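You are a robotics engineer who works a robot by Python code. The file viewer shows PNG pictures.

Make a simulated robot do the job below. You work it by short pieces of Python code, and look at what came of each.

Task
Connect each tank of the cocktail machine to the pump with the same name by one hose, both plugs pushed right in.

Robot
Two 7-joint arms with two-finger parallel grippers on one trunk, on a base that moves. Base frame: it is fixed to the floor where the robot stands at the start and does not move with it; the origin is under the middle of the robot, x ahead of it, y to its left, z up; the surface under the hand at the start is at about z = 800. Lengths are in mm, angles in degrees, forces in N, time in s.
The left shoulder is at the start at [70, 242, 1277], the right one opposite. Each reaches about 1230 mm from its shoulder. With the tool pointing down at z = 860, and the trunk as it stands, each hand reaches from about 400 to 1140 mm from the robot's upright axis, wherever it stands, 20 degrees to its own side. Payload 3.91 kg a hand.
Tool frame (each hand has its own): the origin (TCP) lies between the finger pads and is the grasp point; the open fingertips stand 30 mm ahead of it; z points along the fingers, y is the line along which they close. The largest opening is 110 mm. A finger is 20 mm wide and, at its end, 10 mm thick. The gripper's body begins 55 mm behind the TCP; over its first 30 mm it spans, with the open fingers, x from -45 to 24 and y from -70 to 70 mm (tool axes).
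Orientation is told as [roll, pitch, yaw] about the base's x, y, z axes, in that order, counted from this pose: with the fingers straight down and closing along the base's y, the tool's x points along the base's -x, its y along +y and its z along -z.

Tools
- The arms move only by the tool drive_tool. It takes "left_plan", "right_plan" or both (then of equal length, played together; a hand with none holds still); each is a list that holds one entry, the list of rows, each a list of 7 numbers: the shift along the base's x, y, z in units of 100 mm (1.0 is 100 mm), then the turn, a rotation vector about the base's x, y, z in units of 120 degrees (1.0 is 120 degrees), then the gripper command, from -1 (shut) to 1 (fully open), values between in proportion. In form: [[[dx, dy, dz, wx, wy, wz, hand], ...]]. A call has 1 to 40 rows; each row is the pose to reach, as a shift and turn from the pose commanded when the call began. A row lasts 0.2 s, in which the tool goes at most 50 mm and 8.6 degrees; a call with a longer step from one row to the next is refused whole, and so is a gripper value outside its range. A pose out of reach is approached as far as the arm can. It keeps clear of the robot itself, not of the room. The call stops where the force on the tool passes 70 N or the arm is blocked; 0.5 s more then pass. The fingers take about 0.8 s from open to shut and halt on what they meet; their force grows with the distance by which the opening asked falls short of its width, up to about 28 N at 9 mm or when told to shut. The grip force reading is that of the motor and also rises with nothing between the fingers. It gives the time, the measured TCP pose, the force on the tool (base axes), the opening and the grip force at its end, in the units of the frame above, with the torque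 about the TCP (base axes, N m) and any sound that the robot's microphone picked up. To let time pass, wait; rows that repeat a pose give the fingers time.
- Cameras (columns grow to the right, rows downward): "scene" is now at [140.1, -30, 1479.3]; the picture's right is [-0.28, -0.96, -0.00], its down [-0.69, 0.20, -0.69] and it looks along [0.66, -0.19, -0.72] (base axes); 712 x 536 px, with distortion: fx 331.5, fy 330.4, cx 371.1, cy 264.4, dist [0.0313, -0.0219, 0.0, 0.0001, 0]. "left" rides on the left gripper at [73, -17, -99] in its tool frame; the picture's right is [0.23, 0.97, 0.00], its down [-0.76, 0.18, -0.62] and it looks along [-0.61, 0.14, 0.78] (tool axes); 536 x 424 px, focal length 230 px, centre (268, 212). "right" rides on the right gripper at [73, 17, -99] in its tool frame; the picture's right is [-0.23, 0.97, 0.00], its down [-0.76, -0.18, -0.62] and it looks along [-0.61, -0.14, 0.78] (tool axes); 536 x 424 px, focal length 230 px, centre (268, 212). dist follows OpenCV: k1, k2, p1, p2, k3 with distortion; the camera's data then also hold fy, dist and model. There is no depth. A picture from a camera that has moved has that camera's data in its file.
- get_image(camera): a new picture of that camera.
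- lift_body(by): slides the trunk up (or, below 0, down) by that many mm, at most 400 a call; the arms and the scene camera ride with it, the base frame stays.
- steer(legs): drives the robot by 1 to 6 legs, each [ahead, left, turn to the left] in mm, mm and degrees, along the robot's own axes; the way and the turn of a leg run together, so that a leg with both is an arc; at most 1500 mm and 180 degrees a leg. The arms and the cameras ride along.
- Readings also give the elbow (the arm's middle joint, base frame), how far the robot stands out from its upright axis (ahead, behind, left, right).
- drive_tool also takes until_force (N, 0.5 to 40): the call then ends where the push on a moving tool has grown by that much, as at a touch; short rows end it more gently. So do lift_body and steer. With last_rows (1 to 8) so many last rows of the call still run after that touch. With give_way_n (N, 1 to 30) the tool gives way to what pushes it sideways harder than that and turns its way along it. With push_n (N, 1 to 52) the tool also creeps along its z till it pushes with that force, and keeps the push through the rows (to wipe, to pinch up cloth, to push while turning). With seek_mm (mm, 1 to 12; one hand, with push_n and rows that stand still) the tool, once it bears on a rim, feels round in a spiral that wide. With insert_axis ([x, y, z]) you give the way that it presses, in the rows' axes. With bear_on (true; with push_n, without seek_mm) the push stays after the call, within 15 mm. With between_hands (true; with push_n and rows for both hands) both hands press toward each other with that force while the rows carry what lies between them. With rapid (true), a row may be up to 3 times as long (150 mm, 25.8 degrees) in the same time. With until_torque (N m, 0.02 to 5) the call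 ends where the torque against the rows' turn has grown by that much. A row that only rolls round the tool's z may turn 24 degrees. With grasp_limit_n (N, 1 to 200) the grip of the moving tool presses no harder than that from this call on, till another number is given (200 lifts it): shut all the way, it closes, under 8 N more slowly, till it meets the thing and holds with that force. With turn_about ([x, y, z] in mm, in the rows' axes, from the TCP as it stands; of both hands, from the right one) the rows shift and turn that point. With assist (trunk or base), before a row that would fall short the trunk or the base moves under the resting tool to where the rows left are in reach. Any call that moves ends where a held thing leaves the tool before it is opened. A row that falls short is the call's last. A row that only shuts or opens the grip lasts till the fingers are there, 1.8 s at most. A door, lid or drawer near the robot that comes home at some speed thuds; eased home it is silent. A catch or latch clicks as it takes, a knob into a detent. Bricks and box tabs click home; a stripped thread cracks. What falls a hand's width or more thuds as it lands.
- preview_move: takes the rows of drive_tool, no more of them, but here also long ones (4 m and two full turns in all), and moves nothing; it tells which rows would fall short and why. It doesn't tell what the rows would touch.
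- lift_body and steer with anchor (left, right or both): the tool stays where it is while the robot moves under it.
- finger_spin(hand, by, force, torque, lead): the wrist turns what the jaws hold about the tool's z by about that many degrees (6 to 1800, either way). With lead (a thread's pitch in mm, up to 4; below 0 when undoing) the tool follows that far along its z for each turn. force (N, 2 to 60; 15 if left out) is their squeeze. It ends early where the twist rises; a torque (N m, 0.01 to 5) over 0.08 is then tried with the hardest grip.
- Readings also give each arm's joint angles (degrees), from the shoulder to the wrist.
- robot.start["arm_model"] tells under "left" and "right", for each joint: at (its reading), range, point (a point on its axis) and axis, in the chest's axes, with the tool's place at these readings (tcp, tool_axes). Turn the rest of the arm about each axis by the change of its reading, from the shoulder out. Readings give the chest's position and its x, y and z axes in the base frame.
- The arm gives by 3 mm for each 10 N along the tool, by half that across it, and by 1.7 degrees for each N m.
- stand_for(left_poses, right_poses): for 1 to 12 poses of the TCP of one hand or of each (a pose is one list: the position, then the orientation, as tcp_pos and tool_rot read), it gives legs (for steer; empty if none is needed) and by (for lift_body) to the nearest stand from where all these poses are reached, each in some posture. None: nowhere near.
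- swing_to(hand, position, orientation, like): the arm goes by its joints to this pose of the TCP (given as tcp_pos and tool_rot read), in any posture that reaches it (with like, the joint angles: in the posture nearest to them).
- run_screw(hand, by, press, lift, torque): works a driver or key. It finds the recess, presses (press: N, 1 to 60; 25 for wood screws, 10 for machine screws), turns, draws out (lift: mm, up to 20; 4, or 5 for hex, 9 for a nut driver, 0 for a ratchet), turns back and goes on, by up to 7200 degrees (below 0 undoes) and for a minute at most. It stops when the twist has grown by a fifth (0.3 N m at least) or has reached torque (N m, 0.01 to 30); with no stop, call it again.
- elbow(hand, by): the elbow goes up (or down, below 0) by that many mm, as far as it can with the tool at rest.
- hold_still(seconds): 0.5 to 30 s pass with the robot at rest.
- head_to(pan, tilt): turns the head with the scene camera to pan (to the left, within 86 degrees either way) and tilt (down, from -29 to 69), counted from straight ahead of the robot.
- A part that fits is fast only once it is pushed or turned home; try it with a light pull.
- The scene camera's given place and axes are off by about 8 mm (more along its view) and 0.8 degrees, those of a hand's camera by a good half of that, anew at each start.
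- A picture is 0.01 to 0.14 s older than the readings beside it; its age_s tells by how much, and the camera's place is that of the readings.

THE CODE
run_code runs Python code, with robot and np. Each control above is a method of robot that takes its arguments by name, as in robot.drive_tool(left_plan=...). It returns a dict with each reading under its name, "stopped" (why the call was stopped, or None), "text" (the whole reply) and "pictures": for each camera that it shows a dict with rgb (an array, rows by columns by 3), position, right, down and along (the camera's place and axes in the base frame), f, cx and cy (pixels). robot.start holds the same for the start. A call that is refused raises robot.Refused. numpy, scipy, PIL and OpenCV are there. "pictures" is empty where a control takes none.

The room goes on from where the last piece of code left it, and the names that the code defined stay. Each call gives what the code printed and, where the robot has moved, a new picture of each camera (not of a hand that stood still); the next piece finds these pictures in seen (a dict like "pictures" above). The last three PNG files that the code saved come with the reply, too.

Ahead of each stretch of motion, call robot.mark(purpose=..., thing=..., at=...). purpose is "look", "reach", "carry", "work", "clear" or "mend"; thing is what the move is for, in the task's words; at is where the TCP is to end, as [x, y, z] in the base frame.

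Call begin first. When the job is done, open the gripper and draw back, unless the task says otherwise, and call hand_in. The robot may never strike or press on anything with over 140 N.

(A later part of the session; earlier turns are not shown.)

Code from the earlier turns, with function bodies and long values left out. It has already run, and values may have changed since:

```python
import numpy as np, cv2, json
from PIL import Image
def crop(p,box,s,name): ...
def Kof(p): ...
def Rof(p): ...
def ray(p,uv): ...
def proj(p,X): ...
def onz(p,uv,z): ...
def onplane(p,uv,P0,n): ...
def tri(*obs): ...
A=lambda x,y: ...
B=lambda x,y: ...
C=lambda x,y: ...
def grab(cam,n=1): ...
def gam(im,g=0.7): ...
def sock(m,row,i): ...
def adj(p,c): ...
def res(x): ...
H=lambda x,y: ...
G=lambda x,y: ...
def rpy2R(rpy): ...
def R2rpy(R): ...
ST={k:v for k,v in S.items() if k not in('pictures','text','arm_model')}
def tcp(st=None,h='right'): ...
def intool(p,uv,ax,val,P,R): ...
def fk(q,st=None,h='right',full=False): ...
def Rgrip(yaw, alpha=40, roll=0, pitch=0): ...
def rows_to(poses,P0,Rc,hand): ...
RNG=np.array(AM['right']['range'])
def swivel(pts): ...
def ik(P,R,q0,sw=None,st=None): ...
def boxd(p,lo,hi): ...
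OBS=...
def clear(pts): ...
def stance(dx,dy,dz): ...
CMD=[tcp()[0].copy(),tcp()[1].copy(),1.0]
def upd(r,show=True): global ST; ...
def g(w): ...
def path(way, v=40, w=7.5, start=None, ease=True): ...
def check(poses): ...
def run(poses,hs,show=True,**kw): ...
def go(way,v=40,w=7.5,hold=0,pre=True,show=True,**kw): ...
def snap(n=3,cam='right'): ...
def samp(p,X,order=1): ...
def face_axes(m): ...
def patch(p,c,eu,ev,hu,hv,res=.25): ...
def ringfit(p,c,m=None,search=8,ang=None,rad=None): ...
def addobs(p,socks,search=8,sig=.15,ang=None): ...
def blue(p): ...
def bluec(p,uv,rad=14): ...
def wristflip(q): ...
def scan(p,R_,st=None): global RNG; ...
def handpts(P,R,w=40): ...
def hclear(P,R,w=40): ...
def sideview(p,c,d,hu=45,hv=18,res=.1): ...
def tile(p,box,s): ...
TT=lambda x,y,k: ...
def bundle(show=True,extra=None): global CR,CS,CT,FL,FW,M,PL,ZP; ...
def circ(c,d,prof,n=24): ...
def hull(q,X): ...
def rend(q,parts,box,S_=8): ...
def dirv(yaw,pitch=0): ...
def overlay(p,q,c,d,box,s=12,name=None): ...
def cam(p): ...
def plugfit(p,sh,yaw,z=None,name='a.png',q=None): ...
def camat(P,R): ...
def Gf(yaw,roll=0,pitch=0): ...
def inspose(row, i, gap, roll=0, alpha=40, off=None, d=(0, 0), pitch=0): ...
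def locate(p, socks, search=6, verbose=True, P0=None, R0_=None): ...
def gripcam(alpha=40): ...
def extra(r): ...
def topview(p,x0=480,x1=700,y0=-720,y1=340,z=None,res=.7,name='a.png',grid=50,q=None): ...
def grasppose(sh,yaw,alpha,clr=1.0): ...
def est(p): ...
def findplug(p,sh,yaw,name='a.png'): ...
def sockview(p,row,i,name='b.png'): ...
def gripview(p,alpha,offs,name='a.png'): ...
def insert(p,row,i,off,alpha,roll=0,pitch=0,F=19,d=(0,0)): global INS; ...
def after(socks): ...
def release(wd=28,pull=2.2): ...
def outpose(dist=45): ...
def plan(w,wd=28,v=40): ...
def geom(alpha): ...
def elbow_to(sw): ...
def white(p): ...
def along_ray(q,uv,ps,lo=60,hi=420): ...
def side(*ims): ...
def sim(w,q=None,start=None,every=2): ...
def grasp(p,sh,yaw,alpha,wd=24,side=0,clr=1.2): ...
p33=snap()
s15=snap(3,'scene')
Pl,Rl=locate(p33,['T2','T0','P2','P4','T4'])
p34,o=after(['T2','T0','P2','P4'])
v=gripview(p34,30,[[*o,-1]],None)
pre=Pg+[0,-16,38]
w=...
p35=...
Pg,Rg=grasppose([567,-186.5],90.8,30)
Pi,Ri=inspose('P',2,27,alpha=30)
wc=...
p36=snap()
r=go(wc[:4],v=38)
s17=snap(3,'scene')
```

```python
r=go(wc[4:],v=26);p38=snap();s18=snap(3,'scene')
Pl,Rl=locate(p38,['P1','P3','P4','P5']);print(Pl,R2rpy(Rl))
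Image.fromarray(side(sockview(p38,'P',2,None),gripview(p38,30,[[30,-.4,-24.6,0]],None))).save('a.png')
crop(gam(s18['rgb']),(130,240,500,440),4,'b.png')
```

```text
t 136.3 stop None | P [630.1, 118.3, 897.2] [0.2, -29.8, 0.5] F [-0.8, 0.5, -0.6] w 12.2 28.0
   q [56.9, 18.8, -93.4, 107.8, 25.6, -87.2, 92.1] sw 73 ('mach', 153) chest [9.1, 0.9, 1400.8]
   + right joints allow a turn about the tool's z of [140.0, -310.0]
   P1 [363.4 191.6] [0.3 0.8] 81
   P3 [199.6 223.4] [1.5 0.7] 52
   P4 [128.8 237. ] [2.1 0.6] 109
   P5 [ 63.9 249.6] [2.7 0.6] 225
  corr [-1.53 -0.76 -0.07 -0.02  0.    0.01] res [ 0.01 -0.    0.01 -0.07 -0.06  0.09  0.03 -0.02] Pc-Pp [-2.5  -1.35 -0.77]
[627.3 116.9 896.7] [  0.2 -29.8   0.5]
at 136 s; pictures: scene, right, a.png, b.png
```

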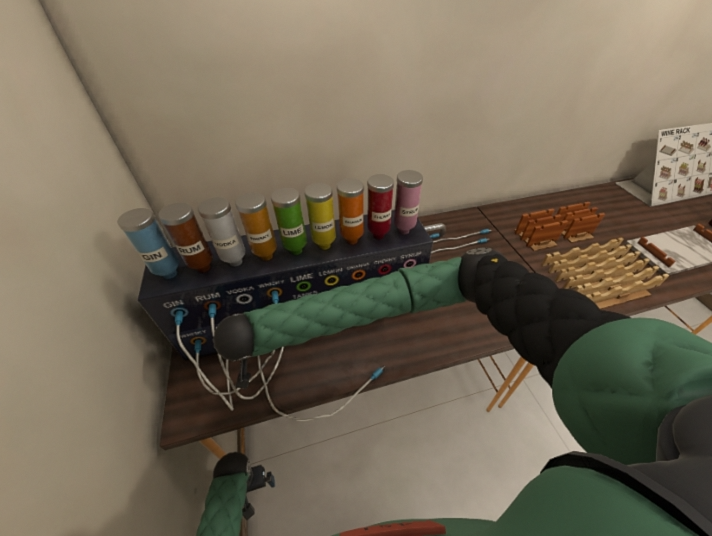

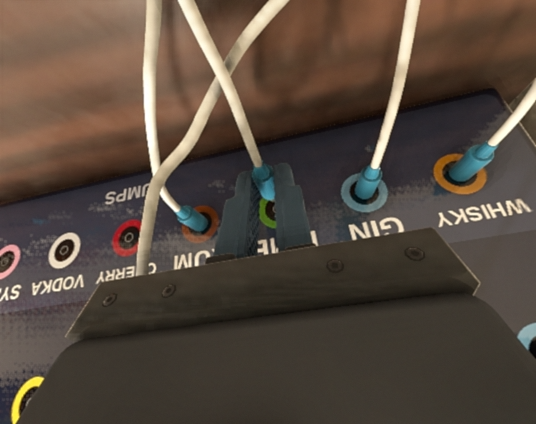

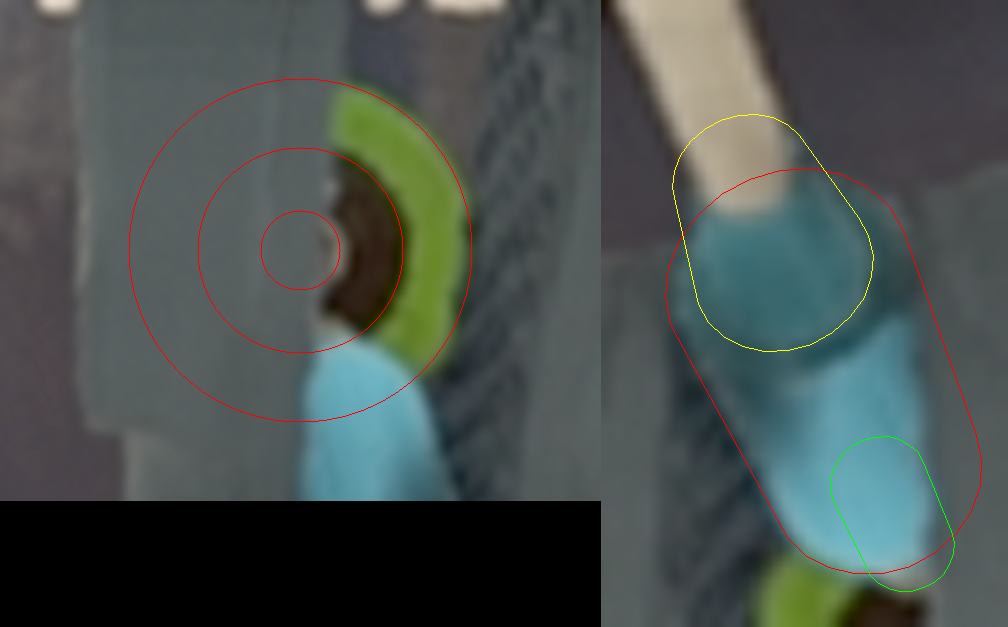

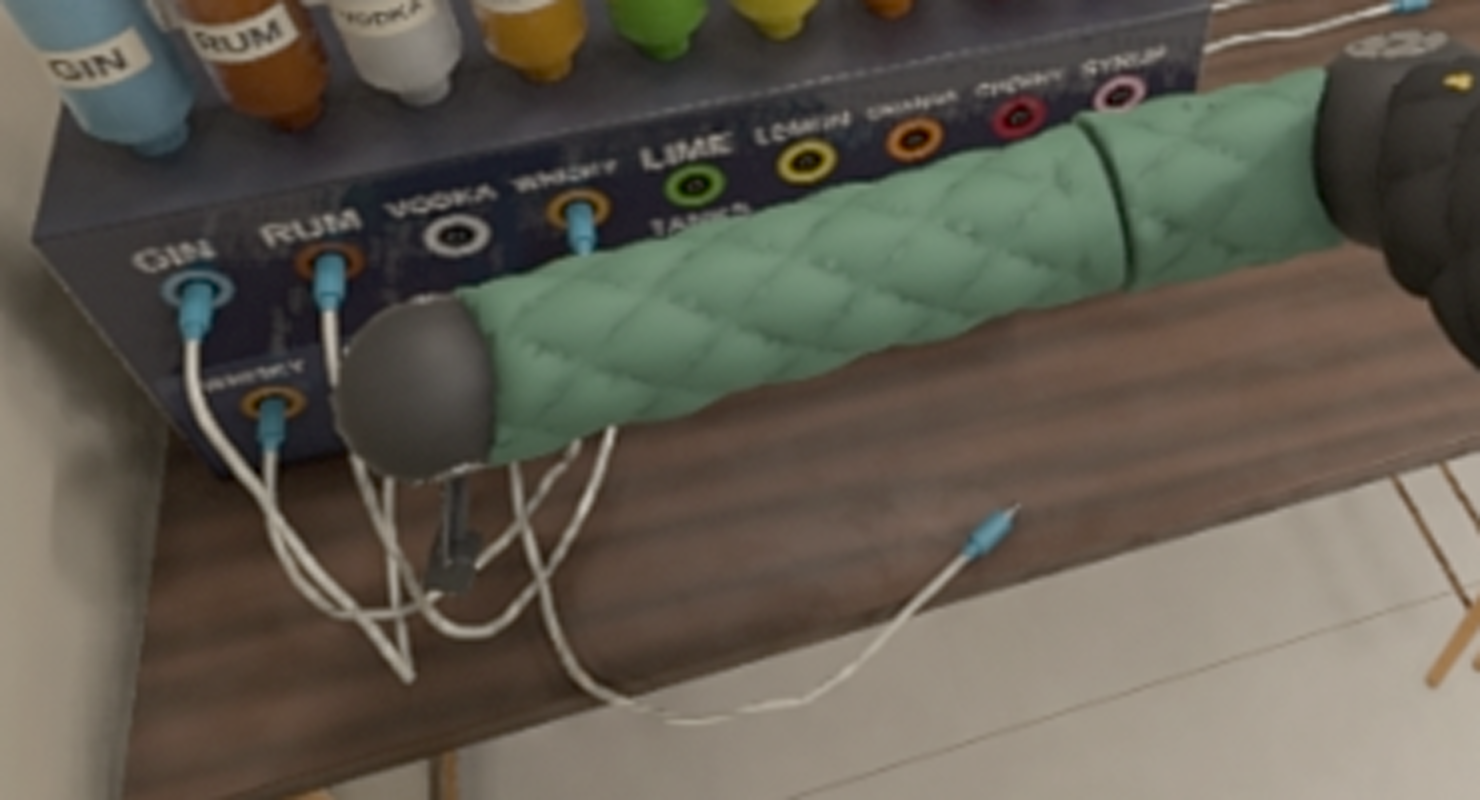

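```python
r=insert(p38,'P',2,[30.7,-.3,-24.9],30)
p39,o=after(['P1','P3','P4','P0']);s19=snap(3,'scene')
gripview(p39,30,[[*o,0]]);topview(s19,x0=420,x1=620,y0=-300,y1=100,res=.35,name='b.png');print(plugfit(s19,[525,-180],-50,name='c.png'))
```

```text
gap 29.5 lateral [-0.   0.7  1.6] turn [-0.2 -0.2 -0.2]
t 139.4 stop stopped in row 13 (right hand): the force on the tool changed by as much as was asked; the commanded pose now lies on the row's line, as far along as the tool got | P [661.3, 121.0, 898.9] [-0.1, -29.5, 0.2] F [-4.5, 1.3, -0.7] w 12.2 27.6
   q [57.8, 18.3, -92.3, 104.6, 27.3, -85.8, 90.1] sw 73 ('mach', 125) chest [8.8, 1.1, 1401.5]
   + right joints allow a turn about the tool's z of [130.0, -310.0]
   + heard snap
   + stopped in row 13 (right hand) the force on the tool changed by as much as was asked; the commanded pose now lies on the row's line, as far along as the tool got
socket in grip frame [ 30.1  -0.5 -25.7] planned [ 30.7  -0.3 -24.9] heard snap fingers front 24.9
(array([ 512.4, -174.8,  806.8]), np.float64(-63.01167247577939), np.float64(0.65))
at 139 s; pictures: scene, right, a.png, b.png, c.png
```

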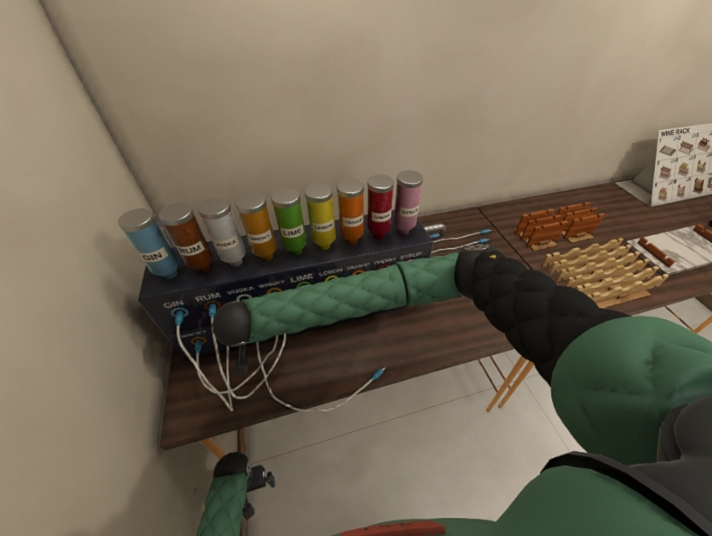

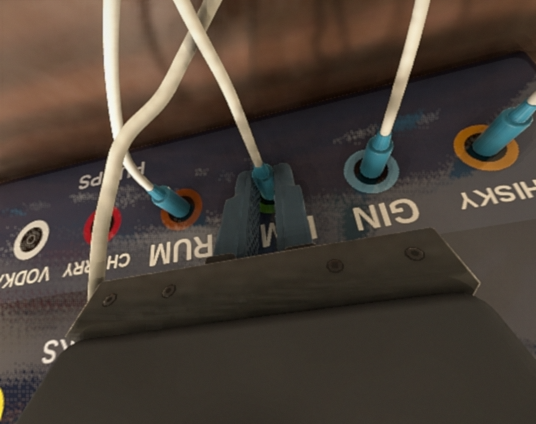

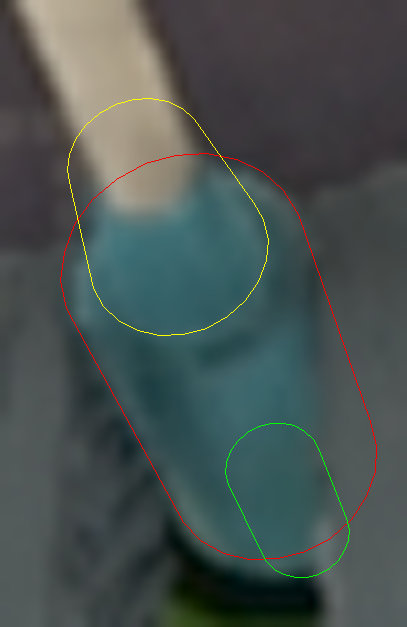

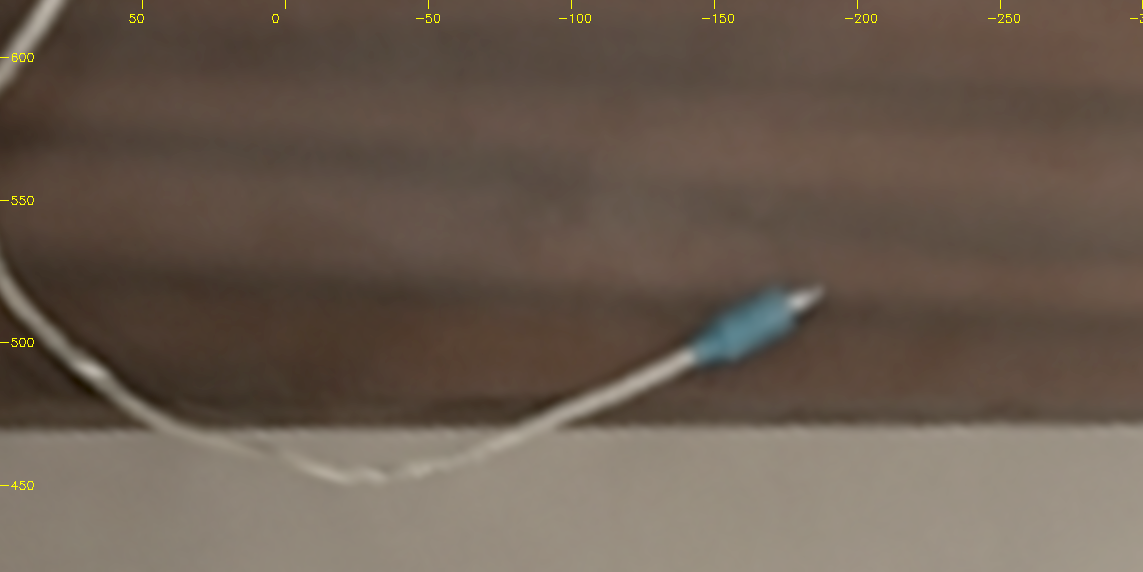

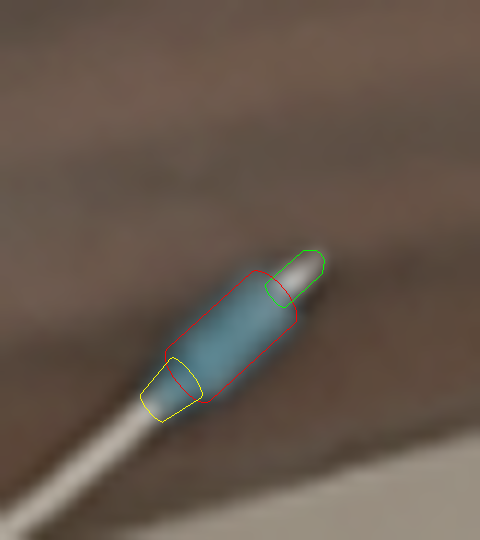

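```python
Pg,Rg=grasppose([512.5,-175],-63,30);pre=Pg+np.array([0,0,38])-12*dirv(-63)
w=[(outpose(35),CMD[1],g(24)),([632,125,990],Rgrip(0,30),g(24)),([620,115,1062],Rgrip(-4,30),g(24)),([565,-20,1050],Rgrip(-25,30),g(26)),([505,-120,940],Rgrip(-55,30),g(26)),(pre,Rg,g(26))]
q=sim(w+[(Pg,Rg,0)],every=4)
if plan(w):
    release(24,pull=3)
    robot.mark(purpose='reach',thing='free plug of the LIME hose',at=[float(x) for x in Pg])
    r=go(w[:3],v=30);p40=snap(1)
    crop(gam(p40['rgb']),(0,0,536,300),2,'a.png')
```

```text
0 [648. 121. 919.] [ 58.  19. -92. 107.  27. -88.  91.] 0.0 sw 73 ('mach', 140) ('mach', 18)
4 [ 618.  112. 1062.] [  64.   19.  -85.  118.   36. -103.   96.] 0.0 sw 71 ('tanks', 154) ('mach', 47)
8 [ 557.  -36. 1045.] [  57.   31.  -82.  130.   34. -115.  115.] 0.0 sw 69 ('mach', 214) ('mach', 104)
12 [ 501. -125.  925.] [  49.   38.  -89.  128.   32. -114.  142.] 0.0 sw 72 ('mach', 243) ('table', 95)
15 [ 499. -149.  831.] [  44.   39.  -91.  120.   27. -108.  146.] 0.0 sw 74 ('table', 200) ('table', 2)
plan 15 (('mach', 140), array([  45.,   39.,  -90.,  124.,   30., -112.,  146.]), np.float64(0.0)) 35
every row is in reach
pull [2.89, 0.6, -1.15] []
open 24.2 [0.0, 0.5, 0.3] []
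t 142.7 stop None | P [621.9, 113.1, 1062.0] [0.1, -30.1, -3.9] F [0.9, 0.4, 0.0] w 24.2 0.1
   q [63.7, 18.4, -85.0, 117.9, 35.5, -102.3, 95.0] sw 71 ('tanks', 154) chest [8.4, 0.9, 1403.3]
   + right joints allow a turn about the tool's z of [130.0, -310.0]
at 143 s; pictures: scene, right, a.png
```

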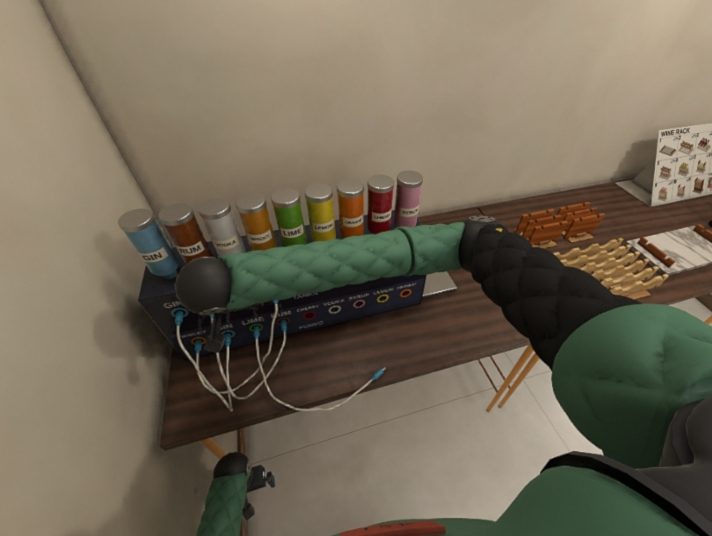

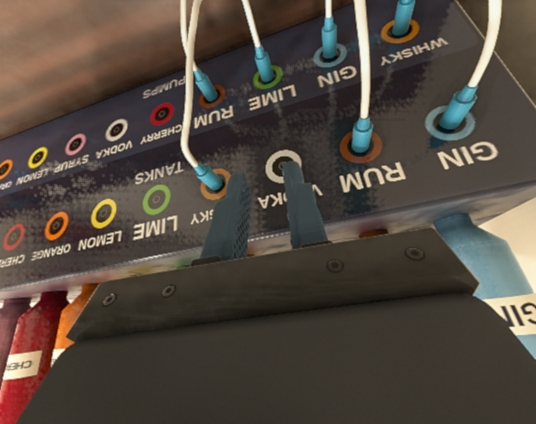

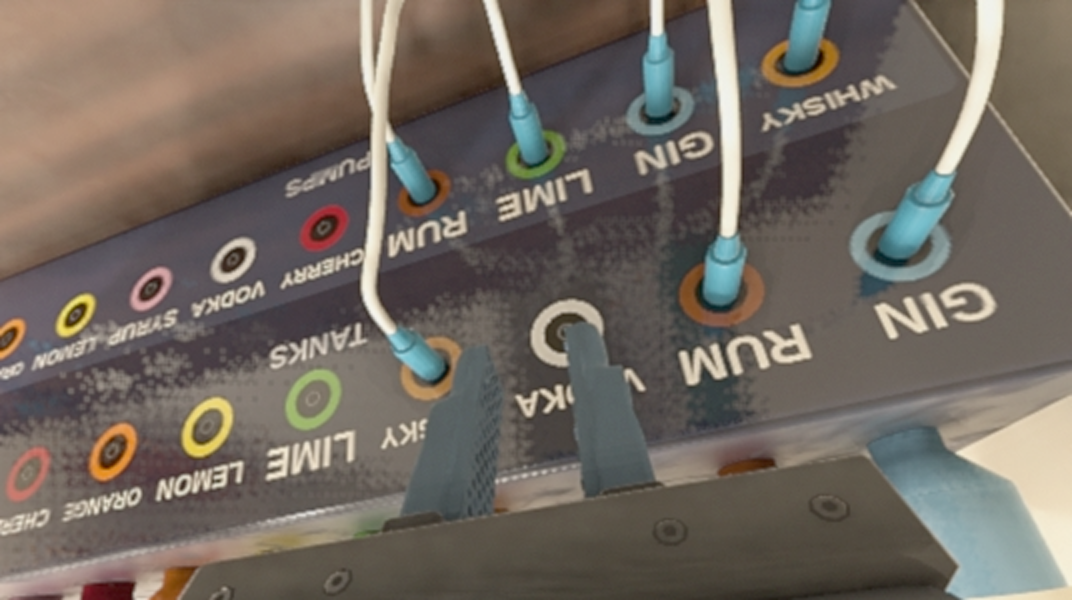

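```python
r=go(w[3:]);p41=snap()
print(findplug(p41,[512.5,-175],-63,'a.png'))
```

```text
t 145.5 stop None | P [492.2, -142.8, 869.0] [0.0, -29.8, -63.1] F [-0.1, -0.8, -0.2] w 26.1 0.0
   q [58.2, 37.4, -103.9, 123.9, 37.6, -106.4, 156.5] sw 84 ('mach', 227) chest [7.1, -1.0, 1402.3]
   + right joints allow a turn about the tool's z of [30.0, -350.0]
(array([ 512.6, -175.7,  806.8]), np.float64(-63.73401321252659), np.float64(32.42))
at 146 s; pictures: scene, right, a.png
```

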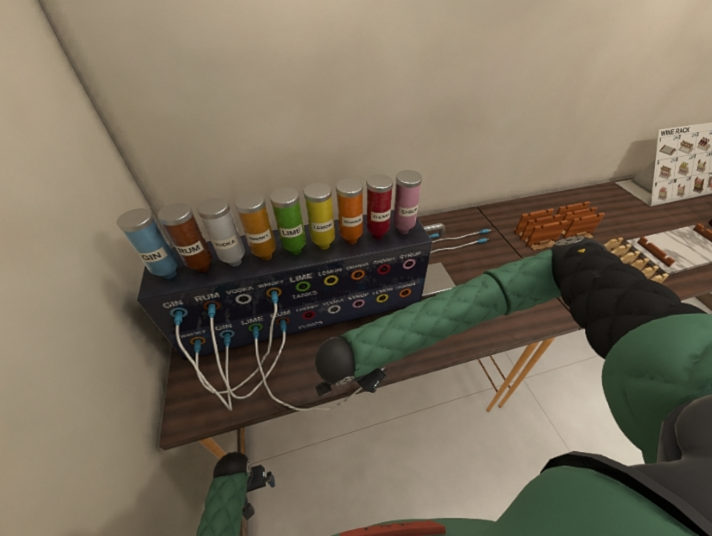

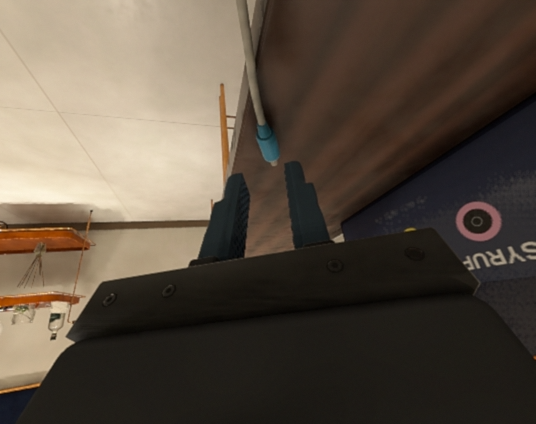

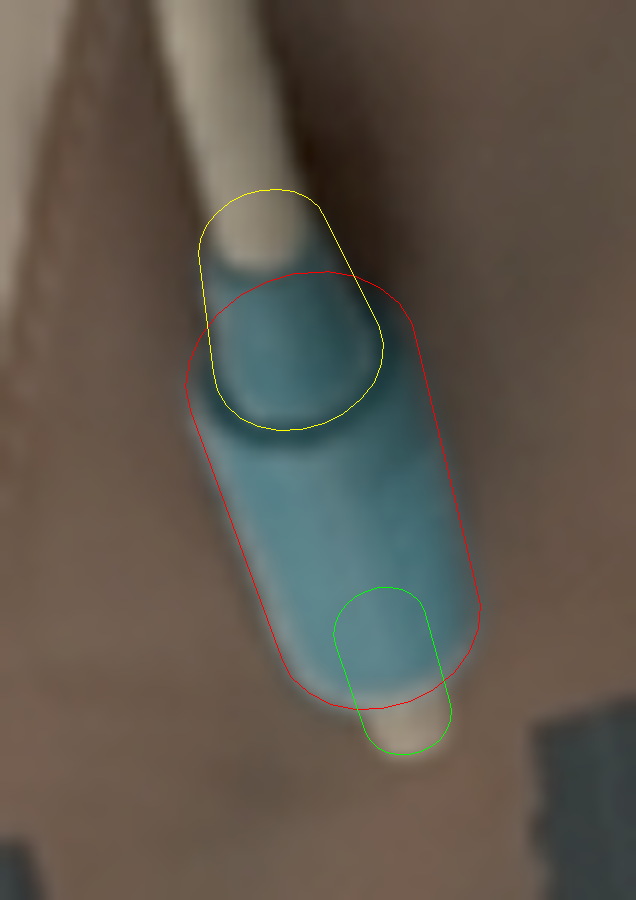

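```python
r=grasp(p41,[512.6,-175.7],-63.7,30,26)
p42=snap(2)
assert 11<r['right_grip_width']<14
OFF=np.array([29.5,-.4,-24.9])
Pi,Ri=inspose('T',4,26,alpha=30)
wc=[(CMD[0]+[12,8,55],Rgrip(-54,30),-1),([580,-70,985],Rgrip(-15,30),-1),(Pi,Ri,-1)]
assert plan(wc)
robot.mark(purpose='carry',thing='LIME hose to the LIME tank',at=[float(x) for x in inspose('T',4,0,alpha=30)[0]])
r=go(wc,v=38);p43=snap();s20=snap(2,'scene')
Pl,Rl=locate(p43,['T2','T5','T6','P5','P6']);print(Pl,R2rpy(Rl))
Image.fromarray(side(sockview(p43,'T',4,None),gripview(p42,30,[[29.5,-.4,-24.9,0]],None),gripview(p43,30,[[29.5,-.4,-24.9,0]],None))).save('a.png')
```

```text
pose err [-2.5 -3.8 -0.5]
t 148.9 stop None | P [503.8, -145.0, 833.2] [-0.1, -29.8, -63.7] F [-0.2, 0.8, 0.1] w 12.6 28.3
   q [56.7, 37.1, -104.8, 119.9, 35.8, -103.2, 155.6] sw 85 ('table', 204) chest [8.2, -2.1, 1402.6]
   + left_mean force [-0.28, -0.22, -0.02]
   + right_mean force [-0.41, -0.05, 0.3]
   + right joints allow a turn about the tool's z of [50.0, -350.0]
plan 10 (('tanks', 160), array([  80.,   33., -107.,  124.,   40.,  -80.,  100.]), np.float64(0.0)) 33
every row is in reach
t 151.4 stop None | P [636.2, -18.7, 1019.5] [0.3, -30.1, 0.4] F [0.7, 0.2, 0.2] w 12.6 28.4
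   q [80.6, 32.7, -106.7, 123.7, 40.0, -80.3, 100.3] sw 95 ('tanks', 157) chest [10.4, -0.8, 1401.6]
   + right joints allow a turn about the tool's z of [150.0, -300.0]
   T2 [455.8 167.6] [-1.1  1.1] 206
   T5 [193.8 219.8] [0.9 1. ] 193
   T6 [122.2 234.2] [1.4 1.1] 185
   P5 [192.9 114.6] [0.8 2.3] 280
   P6 [134.1 130.2] [1.4 2.2] 253
  corr [-1.59 -0.1  -0.37  0.02  0.01  0.03] res [-0.   -0.02 -0.06  0.07  0.02 -0.    0.01 -0.05  0.04 -0.  ] Pc-Pp [-4.09 -1.78 -0.01]
[ 632.6  -19.7 1019.1] [  0.4 -30.    0.4]
at 151 s; pictures: scene, right, a.png
```

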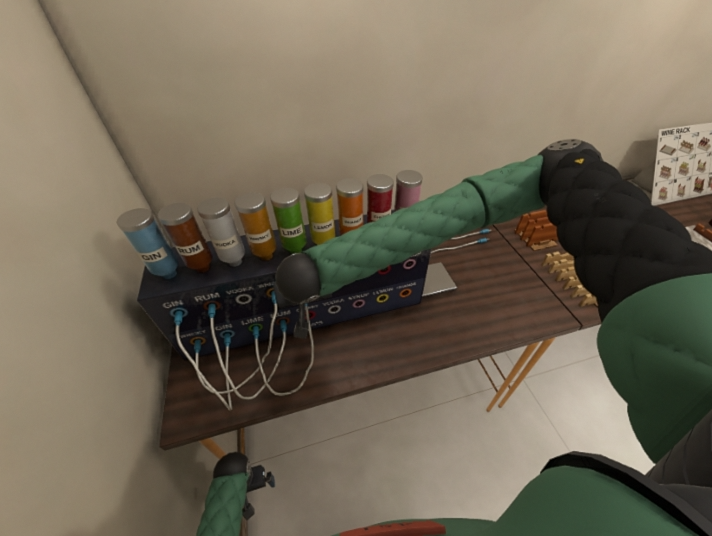

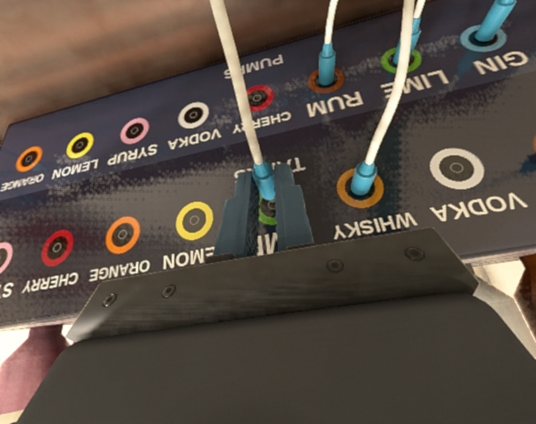

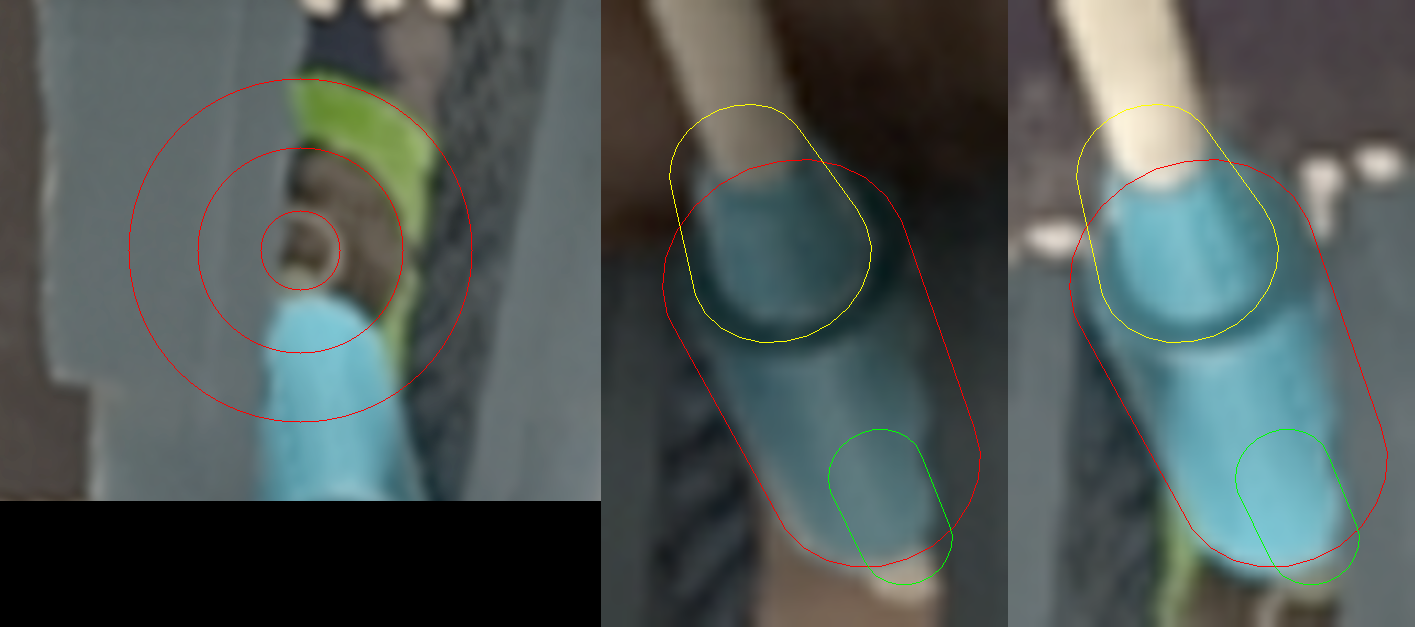

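```python
P42,R42=est(p42);P41,R41=est(p41);print(P42,p42['P'],P41,p41['P'])
G42=R42@Rgrip(0,30).T
cands=[[28,-.3,-23.6,4],[30.5,-.3,-25,3.5],[33,-.3,-26.3,3]]
top=gripview(p43,30,cands,None)
ims=[]
for o in cands:
    c=P42+G42@np.array(o[:3]);d=G42@dirv(0,o[3]);print(o,c,'rear z',(c-27*d)[2])
    ims.append(overlay(p41,camat(P41,R41),c,d,(249,118,286,172),11))
Image.fromarray(np.vstack([top,np.hstack(ims)])).save('a.png')
```

```text
[ 501.7 -145.9  832.5] [ 503.8 -145.   833.2] [ 491.4 -142.4  868.6] [ 492.2 -142.8  869. ]
[28, -0.3, -23.6, 4] [ 513.7 -171.1  808.8] rear z 806.9885756229597
[30.5, -0.3, -25, 3.5] [ 514.8 -173.4  807.4] rear z 805.8147824786067
[33, -0.3, -26.3, 3] [ 516.  -175.6  806.1] rear z 804.7411066013907
at 151 s; pictures: a.png
```

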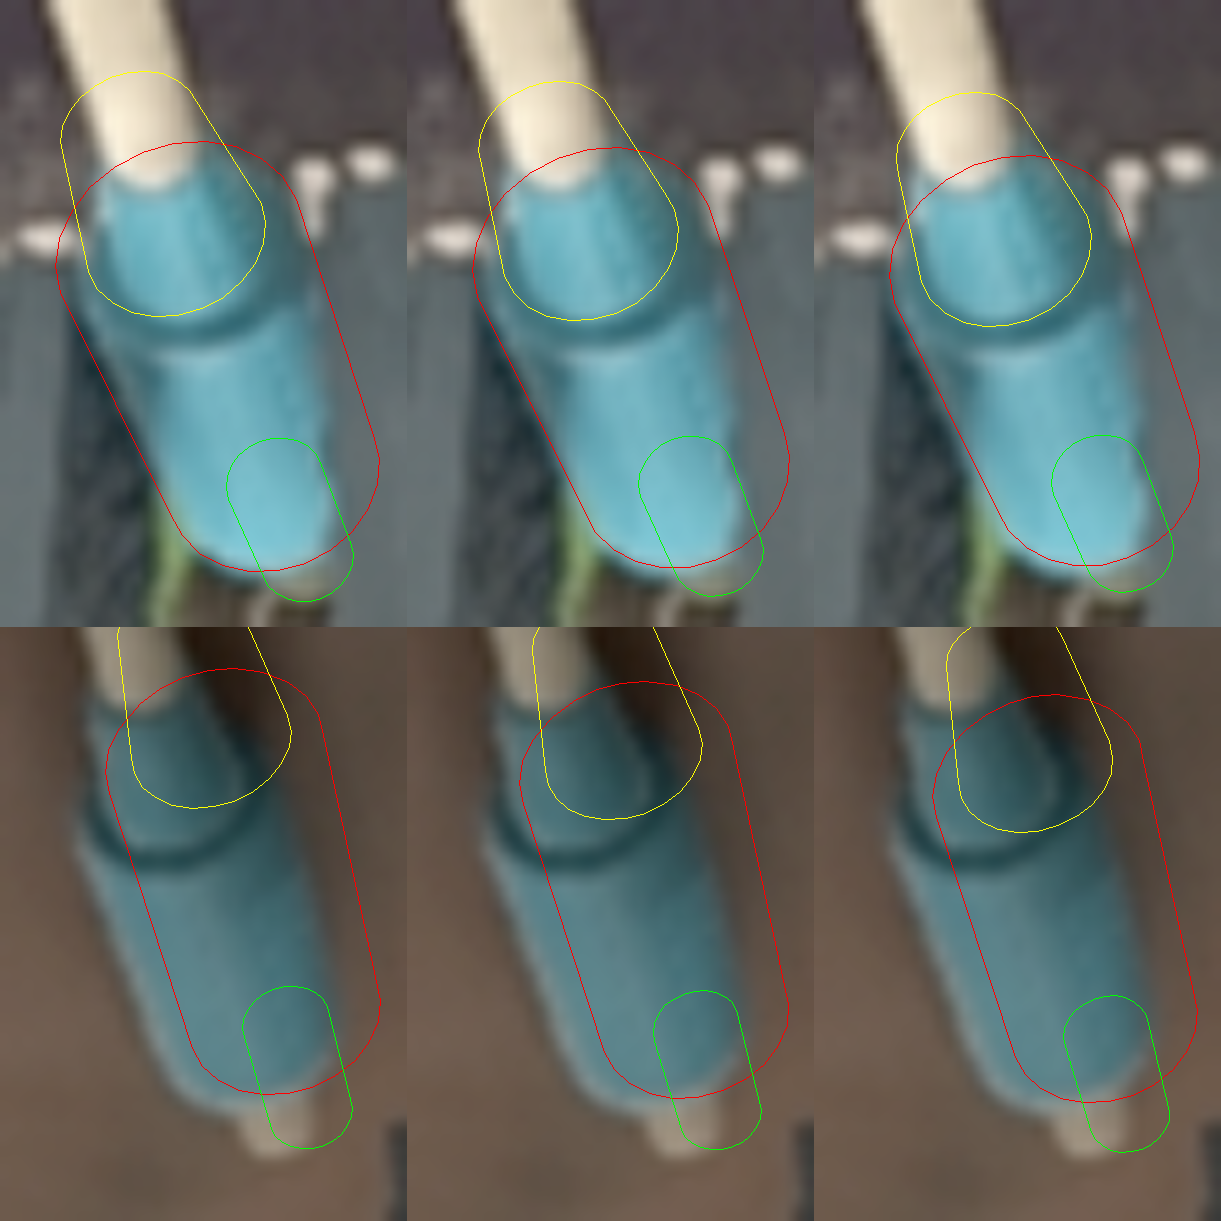

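```python
r=insert(p43,'T',4,[33.3,-.3,-26.1],30,pitch=2.5)
p44,o=after(['T2','T5','T6','P5','P6']);gripview(p44,30,[[*o,2.5]]);
```

```text
gap 23.7 lateral [ 0.  -2.5  1.9] turn [-0.3  2.5 -0.2]
t 154.5 stop stopped in row 13 (right hand): the force on the tool changed by as much as was asked; the commanded pose now lies on the row's line, as far along as the tool got | P [662.5, -21.1, 1020.7] [-0.1, -26.8, 0.7] F [-5.2, 1.3, -0.6] w 12.6 27.5
   q [81.3, 32.7, -105.6, 120.1, 45.3, -78.0, 96.0] sw 95 ('tanks', 141) chest [9.1, -1.5, 1403.7]
   + right joints allow a turn about the tool's z of [150.0, -300.0]
   + heard snap
   + stopped in row 13 (right hand) the force on the tool changed by as much as was asked; the commanded pose now lies on the row's line, as far along as the tool got
socket in grip frame [ 30.7  -0.3 -26. ] planned [ 33.3  -0.3 -26.1] heard snap fingers front 24.9
at 155 s; pictures: scene, right, a.png
```

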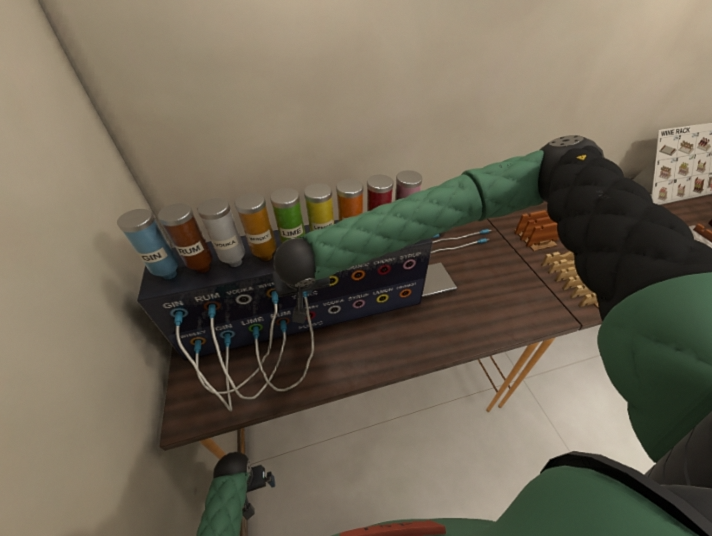

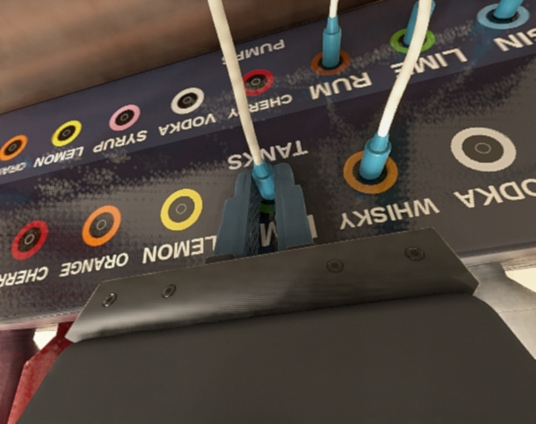

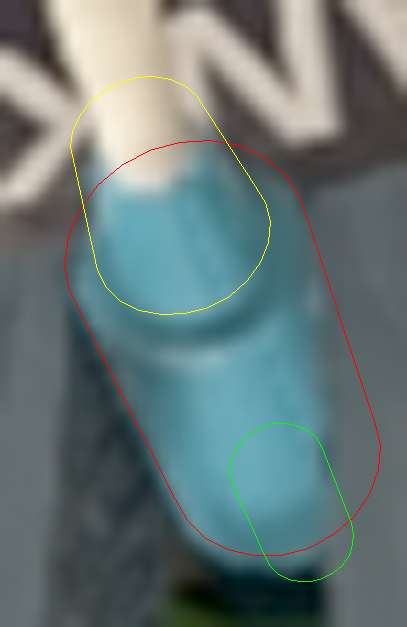

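```python
OBS['rack']=([520,-1400,798],[1000,-800,900])
def simq(w,q,st,start):
    poses,hs=path(w,start=start);wc_=('',999);we=0;mg=999;mj=0
    for p_,R_ in poses:
        q,e=ik(p_,R_,q,st=st);pts=fk(q,st,full=True)[2];c=clear(pts);we=max(we,e)
        if c[1]<wc_[1]: wc_=c
        m=np.minimum(q-RNG[:,0],RNG[:,1]-q)
        if m.min()<mg: mg=m.min();mj=m.argmin()+1
    return q,f'{wc_} err{we:.0f} margin{mg:.0f}(j{mj}) sw{swivel(pts):.0f}'
OFF=np.array([30,-.4,-25.])
def stance(dx,dy,dz=0):
    st=dict(ST);st['chest position']=np.array(ST['chest position'])+[dx,dy,dz];return st
for d in [(0,-280),(50,-250),(50,-320),(100,-300)]:
    st=stance(*d);print('==',d)
    for nm,sh,tgt,tail in [('h5',(896,-705),('P',4,42),(560,-400)),('h8',(1011,-495),('P',8,42),(560,-660)),('h9',(1050,-420),('P',5,0),(560,-460))]:
        q=np.array([60,50,-80,120,40,-90,100.]);s0=(np.array([640,-400,1060.]),Rgrip(0,30),0);q,_=ik(s0[0],s0[1],q,85,st)
        Pg,Rg=grasppose(sh,-90,30)
        q,a=simq([([780,-620,1060],Rgrip(-50,30),0),(Pg+[0,-20,80],Rg,0),(Pg,Rg,0)],q,st,s0)
        Pi,Ri=inspose(tgt[0],tgt[1],26,roll=tgt[2],alpha=30)
        q,b=simq([([sh[0]-30,-700,1100],Rgrip(-80,30),0),([740,-640,1200],Rgrip(-10,30),0),([630,Pi[1]-200,1060],Rgrip(25,30,tgt[2]/2),0),(Pi,Ri,0)],q,st,(Pg,Rg,0))
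        Pt,Rt=grasppose(tail,-90,30)
        q,c=simq([(Pt+[0,60,90],Rgrip(-70,30),0),(Pt,Rt,0)],q,st,(Pi,Ri,0))
        print(nm,'reach',a,'| carry',b,'| tail',c)
```

```text
== (0, -280)
h5 reach ('tanks', 175) err0 margin16(j4) sw85 | carry ('mach', 145) err0 margin13(j6) sw53 | tail ('mach', 129) err0 margin0(j6) sw74
h8 reach ('spout', 56) err0 margin16(j4) sw78 | carry ('spout', 86) err0 margin16(j4) sw70 | tail ('mach', 174) err0 margin3(j6) sw71
h9 reach ('mach', 39) err30 margin6(j4) sw-161 | carry ('tanks', 0) err428 margin0(j4) sw52 | tail ('mach', 129) err0 margin0(j6) sw74
== (50, -250)
h5 reach ('tanks', 175) err0 margin10(j4) sw87 | carry ('mach', 145) err0 margin8(j4) sw52 | tail ('mach', 129) err0 margin0(j6) sw73
h8 reach ('spout', 94) err0 margin9(j4) sw79 | carry ('back', 100) err0 margin11(j4) sw73 | tail ('mach', 174) err0 margin5(j6) sw76
h9 reach ('spout', 53) err0 margin9(j4) sw77 | carry ('back', 60) err0 margin7(j4) sw67 | tail ('mach', 129) err0 margin0(j6) sw77
== (50, -320)
h5 reach ('tanks', 175) err0 margin12(j4) sw87 | carry ('mach', 143) err0 margin9(j4) sw52 | tail ('mach', 128) err6 margin0(j6) sw67
h8 reach ('back', 98) err0 margin11(j4) sw80 | carry ('back', 100) err0 margin9(j4) sw68 | tail ('rack', 154) err0 margin0(j6) sw72
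h9 reach ('mach', 49) err2 margin6(j4) sw111 | carry ('back', 0) err462 margin0(j4) sw47 | tail ('mach', 129) err0 margin0(j6) sw72
== (100, -300)
h5 reach ('tanks', 175) err0 margin6(j4) sw89 | carry ('mach', 133) err0 margin3(j4) sw51 | tail ('mach', 127) err16 margin0(j6) sw64
h8 reach ('back', 98) err0 margin5(j4) sw80 | carry ('back', 100) err0 margin4(j4) sw69 | tail ('rack', 155) err0 margin0(j6) sw74
h9 reach ('back', 59) err0 margin5(j4) sw79 | carry ('back', 60) err0 margin1(j4) sw67 | tail ('mach', 103) err4 margin0(j6) sw68
at 155 s; pictures: none, as the robot has not moved
```

```python
release(26,pull=3.2)
r=go([(outpose(55),CMD[1],g(26)),([570,-90,1090],Rgrip(0,28),g(26))])
robot.mark(purpose='reach',thing='hoses behind the machine',at=[620,-360,1090])
P_before=tcp()[0];b0=np.array(ST['robot x, y, heading'])
r=upd(robot.steer(legs=[[50,-270,0]]));print(r['robot x, y, heading'],r['stands out'],r['left_tcp_pos'])
CMD[0],CMD[1]=tcp()
s21=snap(4,'scene');p45=snap()
crop(gam(s21['rgb']),(150,150,500,430),4,'a.png')
```

```text
pull [1.89, 2.36, -2.03] []
open 25.7 [0.2, 0.1, -0.3] []
t 157.4 stop None | P [570.4, -91.6, 1091.1] [0.2, -27.9, 0.1] F [0.1, -0.3, 0.2] w 25.7 0.1
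   q [84.8, 42.6, -104.7, 136.7, 45.7, -84.3, 99.7] sw 95 ('tanks', 229) chest [6.7, -2.4, 1402.4]
   + right joints allow a turn about the tool's z of [120.0, -300.0]
t 159.6 stop None | P [621.8, -357.3, 1090.6] [-0.2, -27.9, 0.0] F [1.1, -0.3, -0.4] w 25.7 0.1
   q [84.8, 42.3, -104.7, 136.6, 45.8, -84.5, 99.8] sw 95 ('tanks', 192) chest [58.6, -268.3, 1401.7]
[50.8, -268.1, 0.1] [594.0, 270.0, 355.0, 667.0] [490.8, -25.0, 444.9]
at 160 s; pictures: scene, right, left, a.png
```

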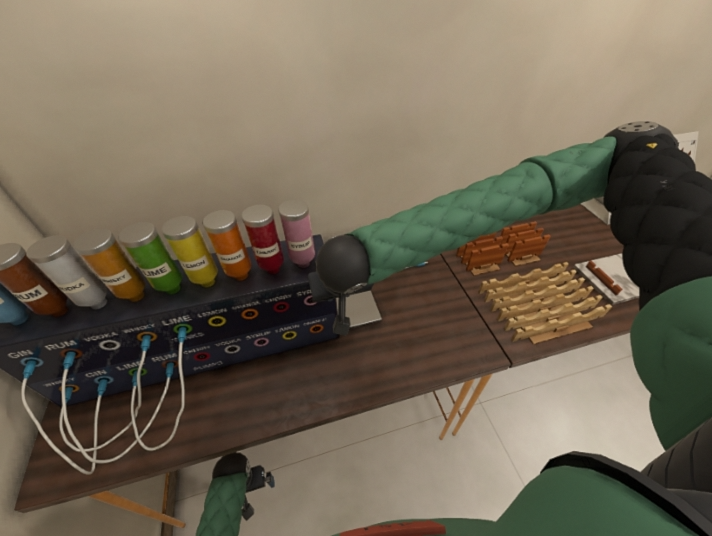

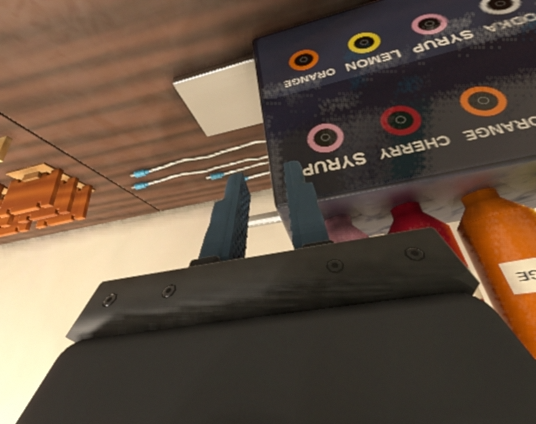

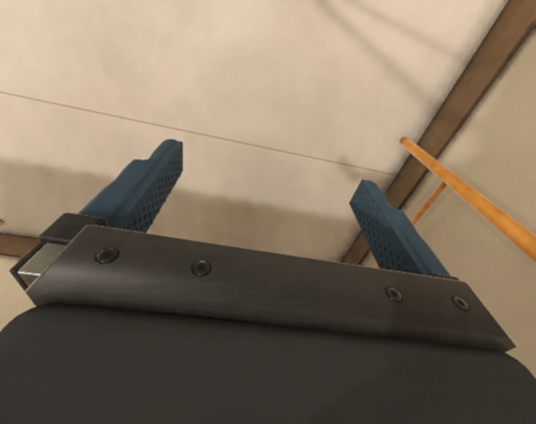

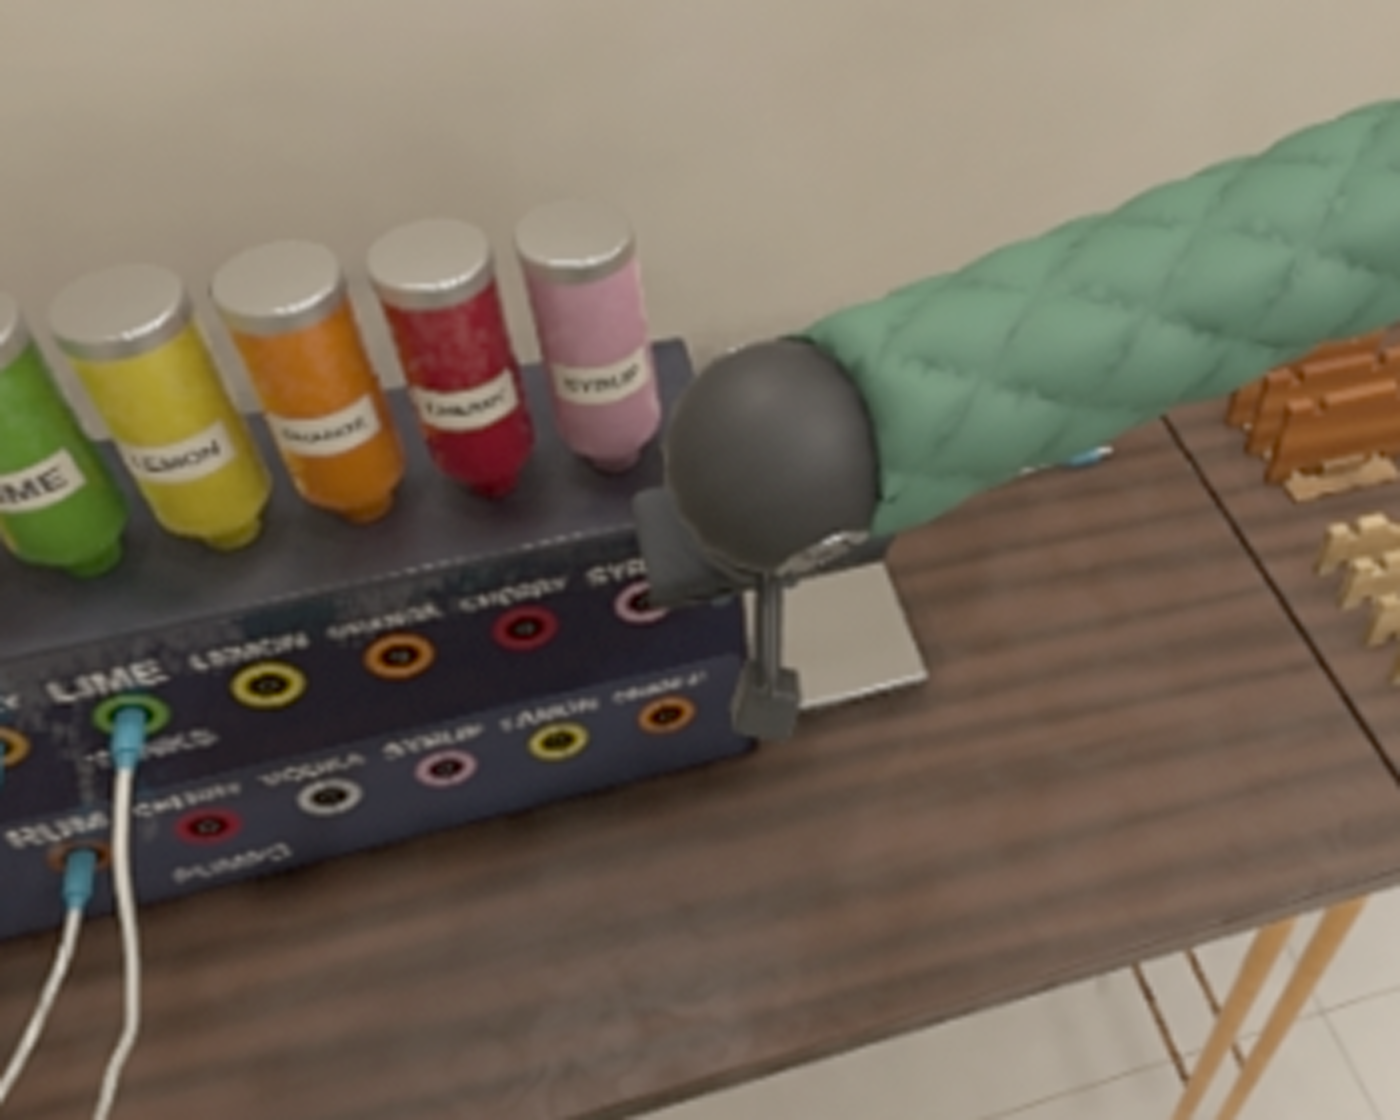

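```python
Pl,Rl=locate(p45,['T6','T7','P6','P7','P8'],search=9);print(Pl,p45['P'])
print('top rear',onz(cam(s21),(150+682/4,150+340/4),1054),'top front',onz(cam(s21),(150+640/4,150+522/4),1054))
w=[([700,-560,1085],Rgrip(15,28),g(26)),([850,-640,1030],Rgrip(40,28),g(26))]
q=sim(w,every=3)
if plan(w):
    robot.mark(purpose='look',thing='ninth hose behind the machine',at=[850,-640,1030])
    r=go(w);p46=snap();s22=snap(3,'scene')
    crop(gam(p46['rgb']),(0,0,536,300),3,'a.png');crop(gam(s22['rgb']),(250,150,550,400),4,'b.png')
```

```text
T6 [482.4 100.4] [-2.1  1.4] 156
   T7 [399.9 119.7] [-1.3  1.3] 115
   P6 [428.5  23.6] [-2.6  2.7] 206
   P7 [363.5  42.1] [-1.6  2.4] 262
   P8 [303.2  59.4] [-0.8  2.3] 210
  corr [-1.36  0.12 -0.07  0.09  0.05  0.12] res [-0.06 -0.04 -0.08  0.    0.19 -0.1   0.03  0.08 -0.04  0.07] Pc-Pp [-4.93  1.12  0.14]
[ 618.  -356.6 1090.6] [ 621.8 -357.3 1090.6]
top rear [ 845.6 -359.  1054. ] top front [ 696.7 -307.5 1054. ]
0 [ 625. -385. 1091.] [  85.   47. -106.  137.   45.  -81.   95.] 0.0 sw 96 ('tanks', 190) ('mach', 45)
3 [ 663. -505. 1088.] [  88.   63. -108.  134.   48.  -66.   73.] 0.0 sw 99 ('tanks', 234) ('spout', 81)
6 [ 726. -585. 1079.] [  90.   69. -110.  124.   58.  -52.   46.] 0.0 sw 101 ('spout', 287) ('spout', 135)
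9 [ 831. -635. 1038.] [  89.   64. -110.  105.   80.  -41.    7.] 0.0 sw 104 ('spout', 304) ('spout', 177)
10 [ 850. -640. 1030.] [  88.   62. -110.  102.   84.  -41.    0.] 0.0 sw 104 ('spout', 308) ('rack', 172)
plan 11 (('tanks', 190), array([  88.,   62., -110.,  102.,   84.,  -41.,    0.]), np.float64(0.0)) 74
every row is in reach
t 162.3 stop None | P [850.5, -641.0, 1030.7] [0.4, -28.2, 39.8] F [-0.1, 0.5, 0.8] w 25.7 0.0
   q [89.1, 62.5, -110.9, 102.5, 83.7, -40.5, 1.7] sw 105 ('spout', 310) chest [58.5, -272.4, 1404.7]
   + right joints allow a turn about the tool's z of [170.0, -170.0]
at 162 s; pictures: scene, right, a.png, b.png
```

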